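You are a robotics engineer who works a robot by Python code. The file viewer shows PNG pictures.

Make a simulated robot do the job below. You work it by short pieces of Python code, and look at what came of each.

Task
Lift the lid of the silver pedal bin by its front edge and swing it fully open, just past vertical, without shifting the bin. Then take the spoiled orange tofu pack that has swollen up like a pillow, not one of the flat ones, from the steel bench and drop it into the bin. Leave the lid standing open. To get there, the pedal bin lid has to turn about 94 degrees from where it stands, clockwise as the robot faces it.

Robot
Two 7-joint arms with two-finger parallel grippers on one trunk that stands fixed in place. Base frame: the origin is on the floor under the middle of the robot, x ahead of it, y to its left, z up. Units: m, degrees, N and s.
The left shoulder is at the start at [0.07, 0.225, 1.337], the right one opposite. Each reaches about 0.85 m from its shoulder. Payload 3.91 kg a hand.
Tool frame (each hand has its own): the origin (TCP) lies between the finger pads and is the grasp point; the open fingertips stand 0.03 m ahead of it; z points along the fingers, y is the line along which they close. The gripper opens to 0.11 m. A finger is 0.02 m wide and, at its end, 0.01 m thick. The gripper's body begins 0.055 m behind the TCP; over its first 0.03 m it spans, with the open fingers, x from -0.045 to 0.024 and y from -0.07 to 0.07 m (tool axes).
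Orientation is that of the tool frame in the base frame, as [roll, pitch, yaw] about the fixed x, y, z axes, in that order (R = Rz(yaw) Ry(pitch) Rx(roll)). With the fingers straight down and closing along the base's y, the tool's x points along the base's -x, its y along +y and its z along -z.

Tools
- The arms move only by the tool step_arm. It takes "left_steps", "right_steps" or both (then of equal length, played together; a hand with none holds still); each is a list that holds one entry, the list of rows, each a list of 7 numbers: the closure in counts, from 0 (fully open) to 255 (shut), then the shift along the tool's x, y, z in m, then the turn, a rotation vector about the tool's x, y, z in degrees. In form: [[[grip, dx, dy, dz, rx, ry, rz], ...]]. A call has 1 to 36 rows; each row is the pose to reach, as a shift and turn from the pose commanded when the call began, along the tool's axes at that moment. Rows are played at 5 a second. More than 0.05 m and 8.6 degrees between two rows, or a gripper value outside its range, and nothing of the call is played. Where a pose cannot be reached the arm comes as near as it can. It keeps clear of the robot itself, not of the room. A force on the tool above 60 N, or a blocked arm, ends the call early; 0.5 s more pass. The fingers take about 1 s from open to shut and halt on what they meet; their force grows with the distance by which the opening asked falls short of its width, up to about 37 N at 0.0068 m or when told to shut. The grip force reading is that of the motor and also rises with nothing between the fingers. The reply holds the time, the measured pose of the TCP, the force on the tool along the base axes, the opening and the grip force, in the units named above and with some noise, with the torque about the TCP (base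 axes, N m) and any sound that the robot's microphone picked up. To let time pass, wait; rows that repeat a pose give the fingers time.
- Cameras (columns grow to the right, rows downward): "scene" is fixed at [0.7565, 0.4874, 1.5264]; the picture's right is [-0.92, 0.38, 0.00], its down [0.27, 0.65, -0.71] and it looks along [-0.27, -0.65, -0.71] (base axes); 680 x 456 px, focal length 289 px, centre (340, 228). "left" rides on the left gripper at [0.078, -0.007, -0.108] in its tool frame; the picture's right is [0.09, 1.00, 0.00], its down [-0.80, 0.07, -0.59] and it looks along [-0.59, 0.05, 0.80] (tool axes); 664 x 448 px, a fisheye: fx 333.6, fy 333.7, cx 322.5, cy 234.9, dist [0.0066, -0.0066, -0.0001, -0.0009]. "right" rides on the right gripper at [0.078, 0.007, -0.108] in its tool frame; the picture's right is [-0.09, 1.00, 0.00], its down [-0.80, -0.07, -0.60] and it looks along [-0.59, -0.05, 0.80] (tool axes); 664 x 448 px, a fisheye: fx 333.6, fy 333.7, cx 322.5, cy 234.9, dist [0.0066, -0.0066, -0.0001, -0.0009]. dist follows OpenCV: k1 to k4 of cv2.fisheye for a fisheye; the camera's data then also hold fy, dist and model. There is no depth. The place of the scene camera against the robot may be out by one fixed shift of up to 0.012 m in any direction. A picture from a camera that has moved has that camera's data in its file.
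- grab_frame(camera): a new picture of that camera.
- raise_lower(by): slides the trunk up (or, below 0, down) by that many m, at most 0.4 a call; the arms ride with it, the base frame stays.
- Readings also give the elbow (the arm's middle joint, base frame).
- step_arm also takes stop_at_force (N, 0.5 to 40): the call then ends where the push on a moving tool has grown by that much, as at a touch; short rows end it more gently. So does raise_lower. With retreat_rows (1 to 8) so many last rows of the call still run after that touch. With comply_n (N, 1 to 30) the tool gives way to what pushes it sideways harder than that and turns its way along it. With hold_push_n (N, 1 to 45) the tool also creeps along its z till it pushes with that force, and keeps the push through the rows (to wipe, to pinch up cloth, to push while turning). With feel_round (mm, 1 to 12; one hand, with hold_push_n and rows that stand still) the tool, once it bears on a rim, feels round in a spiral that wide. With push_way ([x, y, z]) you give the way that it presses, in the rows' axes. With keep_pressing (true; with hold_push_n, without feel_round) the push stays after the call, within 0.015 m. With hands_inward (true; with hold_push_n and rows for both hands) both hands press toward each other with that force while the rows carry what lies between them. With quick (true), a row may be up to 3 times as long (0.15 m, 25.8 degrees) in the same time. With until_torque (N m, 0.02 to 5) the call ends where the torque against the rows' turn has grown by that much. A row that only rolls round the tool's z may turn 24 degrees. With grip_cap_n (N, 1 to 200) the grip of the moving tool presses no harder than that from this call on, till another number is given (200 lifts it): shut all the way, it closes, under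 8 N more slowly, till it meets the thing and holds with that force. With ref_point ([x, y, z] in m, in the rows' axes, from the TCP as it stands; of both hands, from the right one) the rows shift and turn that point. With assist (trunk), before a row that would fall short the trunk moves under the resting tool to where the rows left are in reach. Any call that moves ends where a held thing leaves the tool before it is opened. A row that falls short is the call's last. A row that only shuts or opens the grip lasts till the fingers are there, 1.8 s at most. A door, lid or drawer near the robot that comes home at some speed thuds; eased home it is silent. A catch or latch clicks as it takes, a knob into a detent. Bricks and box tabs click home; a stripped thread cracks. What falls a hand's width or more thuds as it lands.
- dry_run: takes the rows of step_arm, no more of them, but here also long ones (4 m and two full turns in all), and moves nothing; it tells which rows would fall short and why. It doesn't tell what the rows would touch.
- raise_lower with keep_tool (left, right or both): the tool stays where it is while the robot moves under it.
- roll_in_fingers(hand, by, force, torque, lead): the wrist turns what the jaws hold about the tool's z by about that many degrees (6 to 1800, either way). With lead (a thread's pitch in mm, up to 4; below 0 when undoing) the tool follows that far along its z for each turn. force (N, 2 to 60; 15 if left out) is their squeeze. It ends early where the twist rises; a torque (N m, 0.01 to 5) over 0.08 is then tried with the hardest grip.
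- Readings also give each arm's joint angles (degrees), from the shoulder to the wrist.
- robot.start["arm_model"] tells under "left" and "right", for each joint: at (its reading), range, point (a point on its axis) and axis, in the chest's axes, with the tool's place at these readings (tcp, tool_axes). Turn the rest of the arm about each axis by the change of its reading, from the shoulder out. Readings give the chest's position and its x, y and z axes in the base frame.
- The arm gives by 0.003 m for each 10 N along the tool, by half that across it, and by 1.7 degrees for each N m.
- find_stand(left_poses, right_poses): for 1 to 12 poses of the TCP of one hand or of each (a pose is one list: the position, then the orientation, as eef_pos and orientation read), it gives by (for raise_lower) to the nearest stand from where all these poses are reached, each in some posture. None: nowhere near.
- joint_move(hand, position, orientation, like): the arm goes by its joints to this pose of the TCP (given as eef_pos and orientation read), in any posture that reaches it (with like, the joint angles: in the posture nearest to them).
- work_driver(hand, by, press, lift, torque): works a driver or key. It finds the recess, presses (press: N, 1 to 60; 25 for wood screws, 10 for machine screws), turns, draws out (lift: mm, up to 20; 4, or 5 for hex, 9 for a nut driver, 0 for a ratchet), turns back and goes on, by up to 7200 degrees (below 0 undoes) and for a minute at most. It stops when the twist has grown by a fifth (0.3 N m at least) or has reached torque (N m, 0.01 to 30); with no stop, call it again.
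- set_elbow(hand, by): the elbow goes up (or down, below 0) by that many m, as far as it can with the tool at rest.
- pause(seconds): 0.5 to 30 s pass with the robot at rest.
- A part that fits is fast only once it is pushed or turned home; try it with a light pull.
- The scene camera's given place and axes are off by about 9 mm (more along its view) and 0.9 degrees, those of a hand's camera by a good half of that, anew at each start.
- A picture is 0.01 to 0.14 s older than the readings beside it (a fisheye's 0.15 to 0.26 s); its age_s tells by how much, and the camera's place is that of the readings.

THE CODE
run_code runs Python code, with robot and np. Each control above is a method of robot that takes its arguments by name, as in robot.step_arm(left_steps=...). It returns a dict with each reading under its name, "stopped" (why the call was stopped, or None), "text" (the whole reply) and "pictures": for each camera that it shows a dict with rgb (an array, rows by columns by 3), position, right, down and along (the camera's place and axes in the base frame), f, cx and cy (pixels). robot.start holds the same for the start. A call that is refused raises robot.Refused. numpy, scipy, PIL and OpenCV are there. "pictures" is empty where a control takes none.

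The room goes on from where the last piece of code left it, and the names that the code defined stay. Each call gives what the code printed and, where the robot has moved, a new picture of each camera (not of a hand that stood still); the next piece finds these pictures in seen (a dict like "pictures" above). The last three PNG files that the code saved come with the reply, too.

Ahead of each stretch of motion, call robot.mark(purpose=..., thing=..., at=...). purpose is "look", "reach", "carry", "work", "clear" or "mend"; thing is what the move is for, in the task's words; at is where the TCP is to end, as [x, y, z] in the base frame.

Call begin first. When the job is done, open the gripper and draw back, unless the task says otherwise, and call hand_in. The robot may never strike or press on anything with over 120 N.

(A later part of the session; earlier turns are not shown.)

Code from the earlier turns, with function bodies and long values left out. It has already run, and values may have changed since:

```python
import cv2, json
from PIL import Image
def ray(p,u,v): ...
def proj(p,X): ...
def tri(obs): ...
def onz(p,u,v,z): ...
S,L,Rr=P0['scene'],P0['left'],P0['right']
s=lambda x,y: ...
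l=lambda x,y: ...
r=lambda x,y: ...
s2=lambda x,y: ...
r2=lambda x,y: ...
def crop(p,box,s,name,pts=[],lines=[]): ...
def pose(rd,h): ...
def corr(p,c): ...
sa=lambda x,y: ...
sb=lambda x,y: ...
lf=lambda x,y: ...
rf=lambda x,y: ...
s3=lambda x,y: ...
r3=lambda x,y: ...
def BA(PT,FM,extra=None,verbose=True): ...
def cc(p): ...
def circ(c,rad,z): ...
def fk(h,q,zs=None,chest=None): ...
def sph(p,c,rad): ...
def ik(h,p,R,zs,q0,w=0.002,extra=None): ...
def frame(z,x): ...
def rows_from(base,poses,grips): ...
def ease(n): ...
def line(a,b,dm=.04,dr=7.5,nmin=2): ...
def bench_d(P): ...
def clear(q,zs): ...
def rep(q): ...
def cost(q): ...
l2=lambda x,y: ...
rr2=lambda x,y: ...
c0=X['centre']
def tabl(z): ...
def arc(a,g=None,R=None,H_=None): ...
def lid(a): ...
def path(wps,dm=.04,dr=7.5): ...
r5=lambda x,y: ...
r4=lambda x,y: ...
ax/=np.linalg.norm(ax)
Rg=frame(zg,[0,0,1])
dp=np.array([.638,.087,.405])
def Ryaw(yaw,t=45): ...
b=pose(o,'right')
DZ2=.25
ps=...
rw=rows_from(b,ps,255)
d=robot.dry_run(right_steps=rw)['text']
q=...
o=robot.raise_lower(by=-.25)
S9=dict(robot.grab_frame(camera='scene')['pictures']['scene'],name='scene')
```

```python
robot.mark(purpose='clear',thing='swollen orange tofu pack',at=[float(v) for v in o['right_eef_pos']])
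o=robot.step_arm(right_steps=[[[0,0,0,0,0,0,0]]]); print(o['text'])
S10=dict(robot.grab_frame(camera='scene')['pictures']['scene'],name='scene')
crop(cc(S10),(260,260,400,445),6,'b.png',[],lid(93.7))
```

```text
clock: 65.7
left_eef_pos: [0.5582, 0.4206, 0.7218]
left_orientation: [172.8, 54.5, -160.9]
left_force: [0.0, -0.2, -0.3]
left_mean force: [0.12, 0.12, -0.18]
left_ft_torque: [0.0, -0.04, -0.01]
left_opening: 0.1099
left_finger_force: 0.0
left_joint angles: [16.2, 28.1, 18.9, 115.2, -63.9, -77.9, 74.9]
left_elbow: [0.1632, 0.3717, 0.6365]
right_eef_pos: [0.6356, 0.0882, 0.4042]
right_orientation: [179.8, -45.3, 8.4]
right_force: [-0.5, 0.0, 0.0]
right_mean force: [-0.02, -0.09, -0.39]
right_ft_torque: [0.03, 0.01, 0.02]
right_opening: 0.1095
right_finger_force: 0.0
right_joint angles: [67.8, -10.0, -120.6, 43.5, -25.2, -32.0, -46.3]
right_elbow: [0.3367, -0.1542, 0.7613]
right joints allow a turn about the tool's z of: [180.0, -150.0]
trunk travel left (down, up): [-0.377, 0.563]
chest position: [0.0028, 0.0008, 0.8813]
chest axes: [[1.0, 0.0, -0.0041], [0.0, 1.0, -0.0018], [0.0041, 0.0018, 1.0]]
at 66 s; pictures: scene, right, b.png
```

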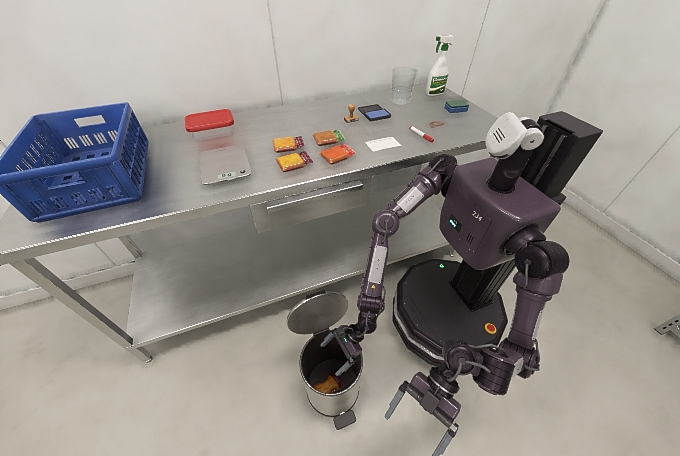

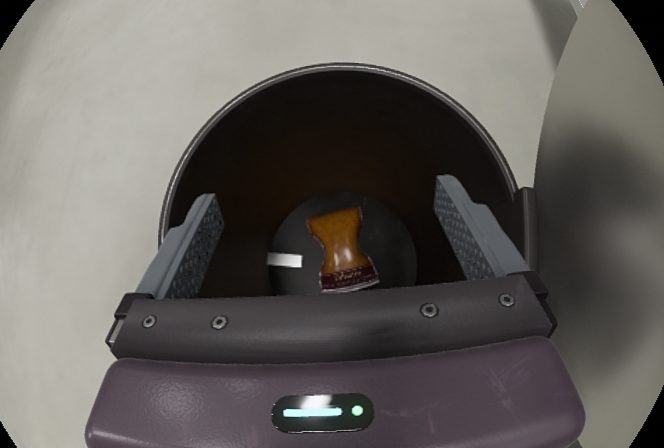

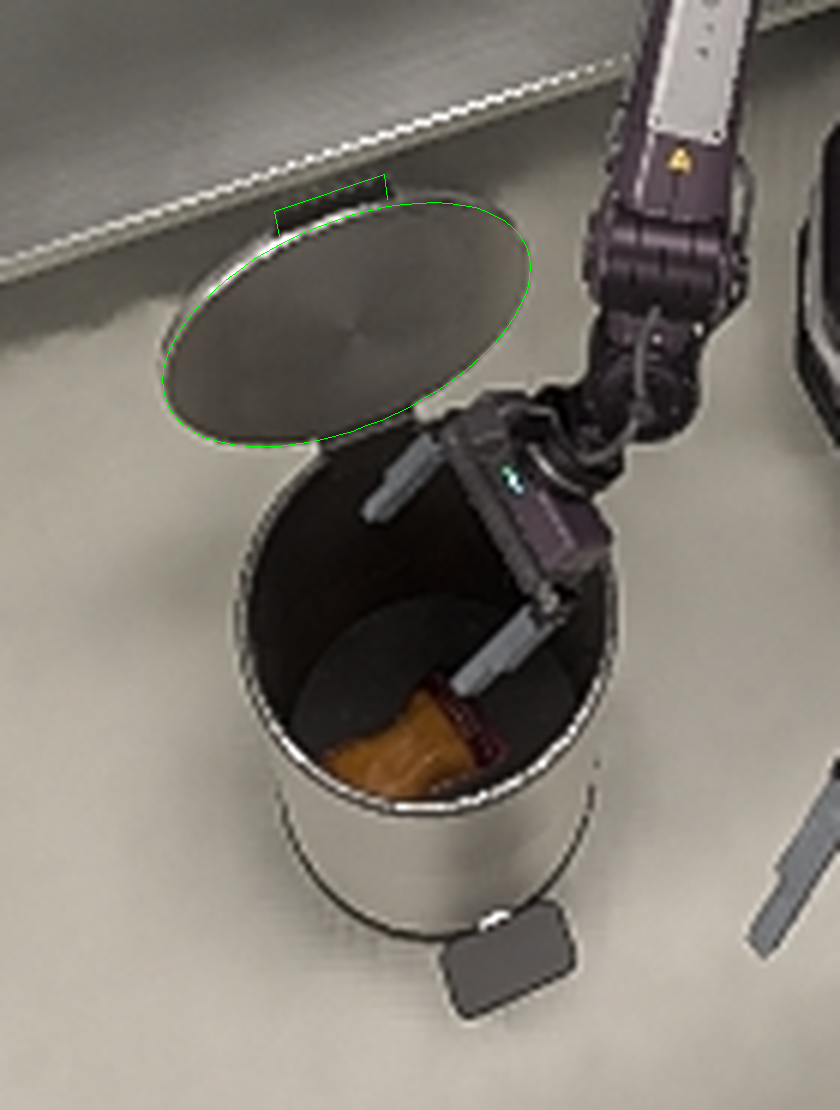

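```python
R6=dict(seen['right'],name='right')
robot.mark(purpose='clear',thing='pedal bin',at=[.636,.088,.754])
o=robot.raise_lower(by=.35); print(o['stopped'],o['right_eef_pos'],o['right_force'])
S11=dict(robot.grab_frame(camera='scene')['pictures']['scene'],name='scene')
R7=dict(robot.grab_frame(camera='right')['pictures']['right'],name='right')
crop(cc(R7),(280,150,620,380),3.5,'a.png',[],lid(93.7)+[circ(c0,.123,.346)])
crop(cc(R6),(250,170,430,310),5,'c.png')
A=np.hstack([S['rgb'][280:445,270:390],S11['rgb'][280:445,270:390]]).astype(np.uint8)
Image.fromarray(A).resize((1200,825),Image.LANCZOS).save('b.png')
g=lambda p:cv2.cvtColor(p['rgb'][400:436,300:366].astype(np.uint8),cv2.COLOR_RGB2GRAY).astype(np.float32)
print('bin foot shift px',cv2.phaseCorrelate(g(S),g(S11)))
```

```text
None [0.6356, 0.0885, 0.7533] [0.3, 0.9, 0.3]
bin foot shift px ((-0.017566221959050665, -0.005635345071603126), 0.912815252755895)
at 71 s; pictures: scene, right, left, a.png, c.png, b.png
```

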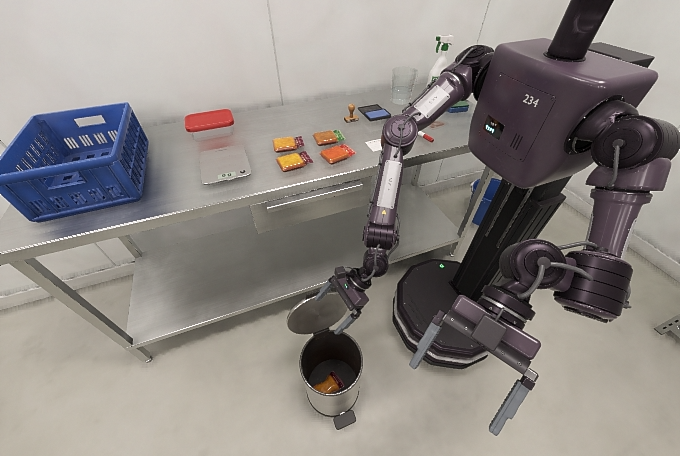

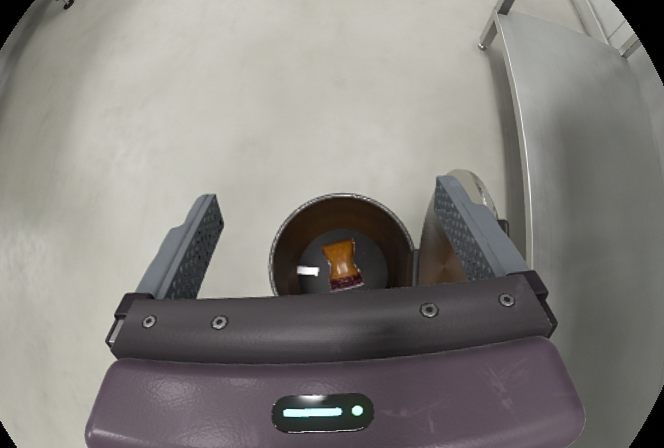

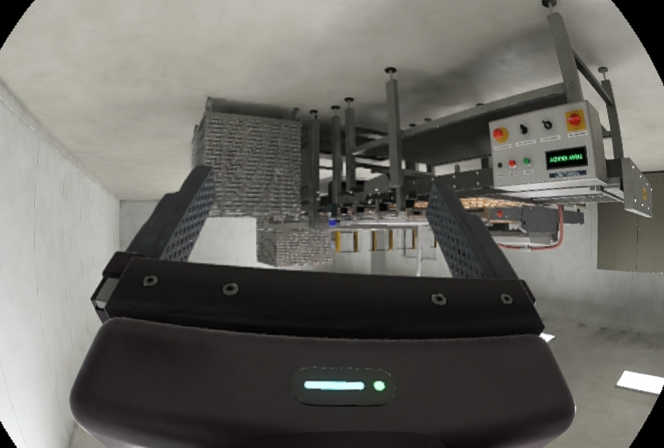

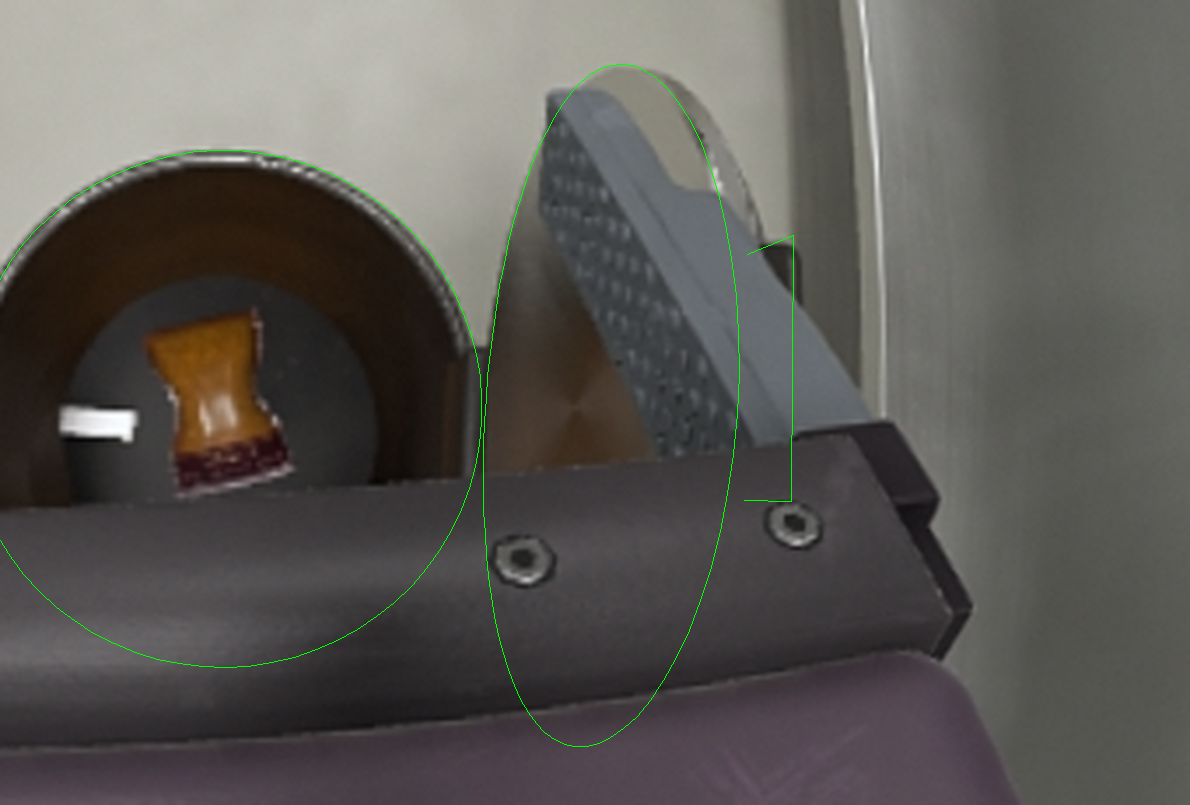

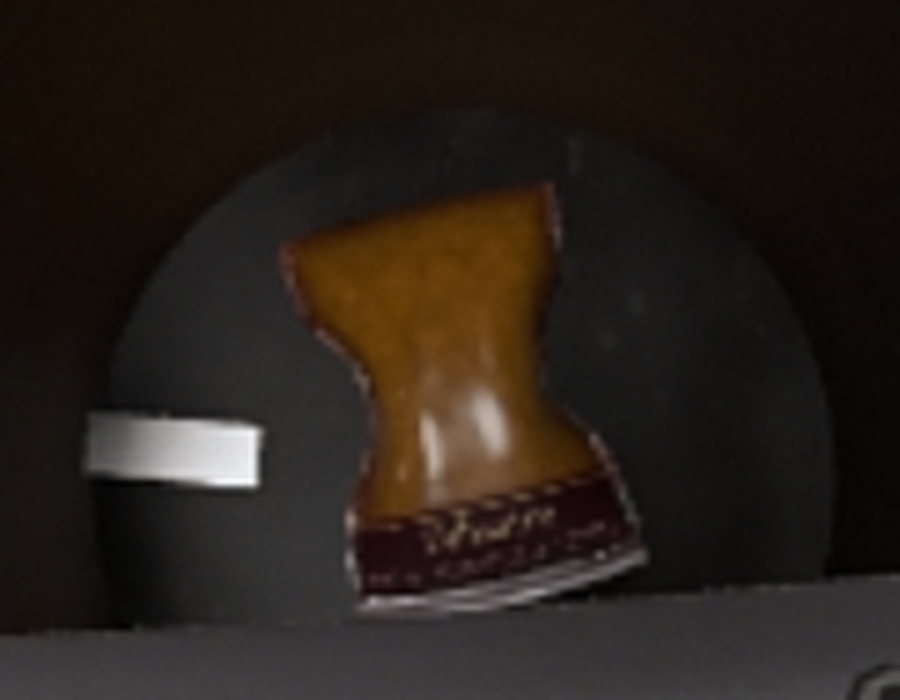

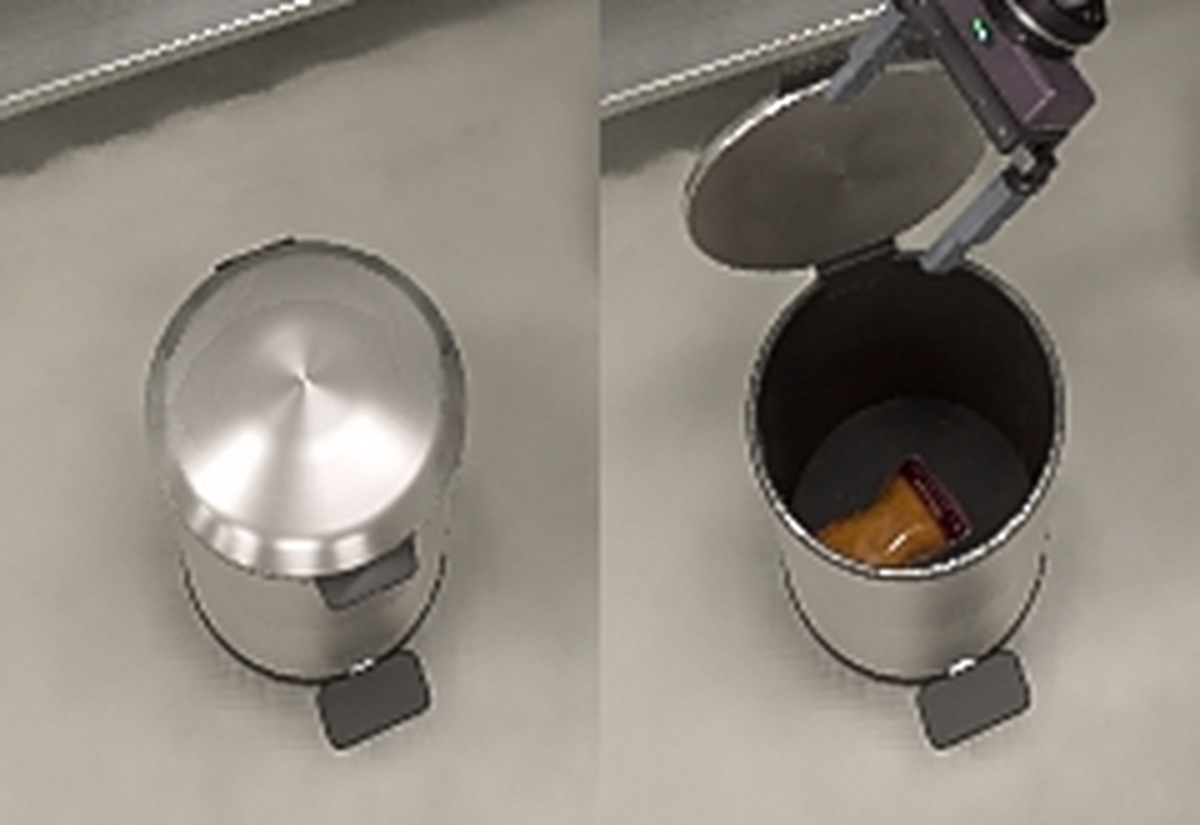

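Request:
hand_in()

```text
Handed in.
```

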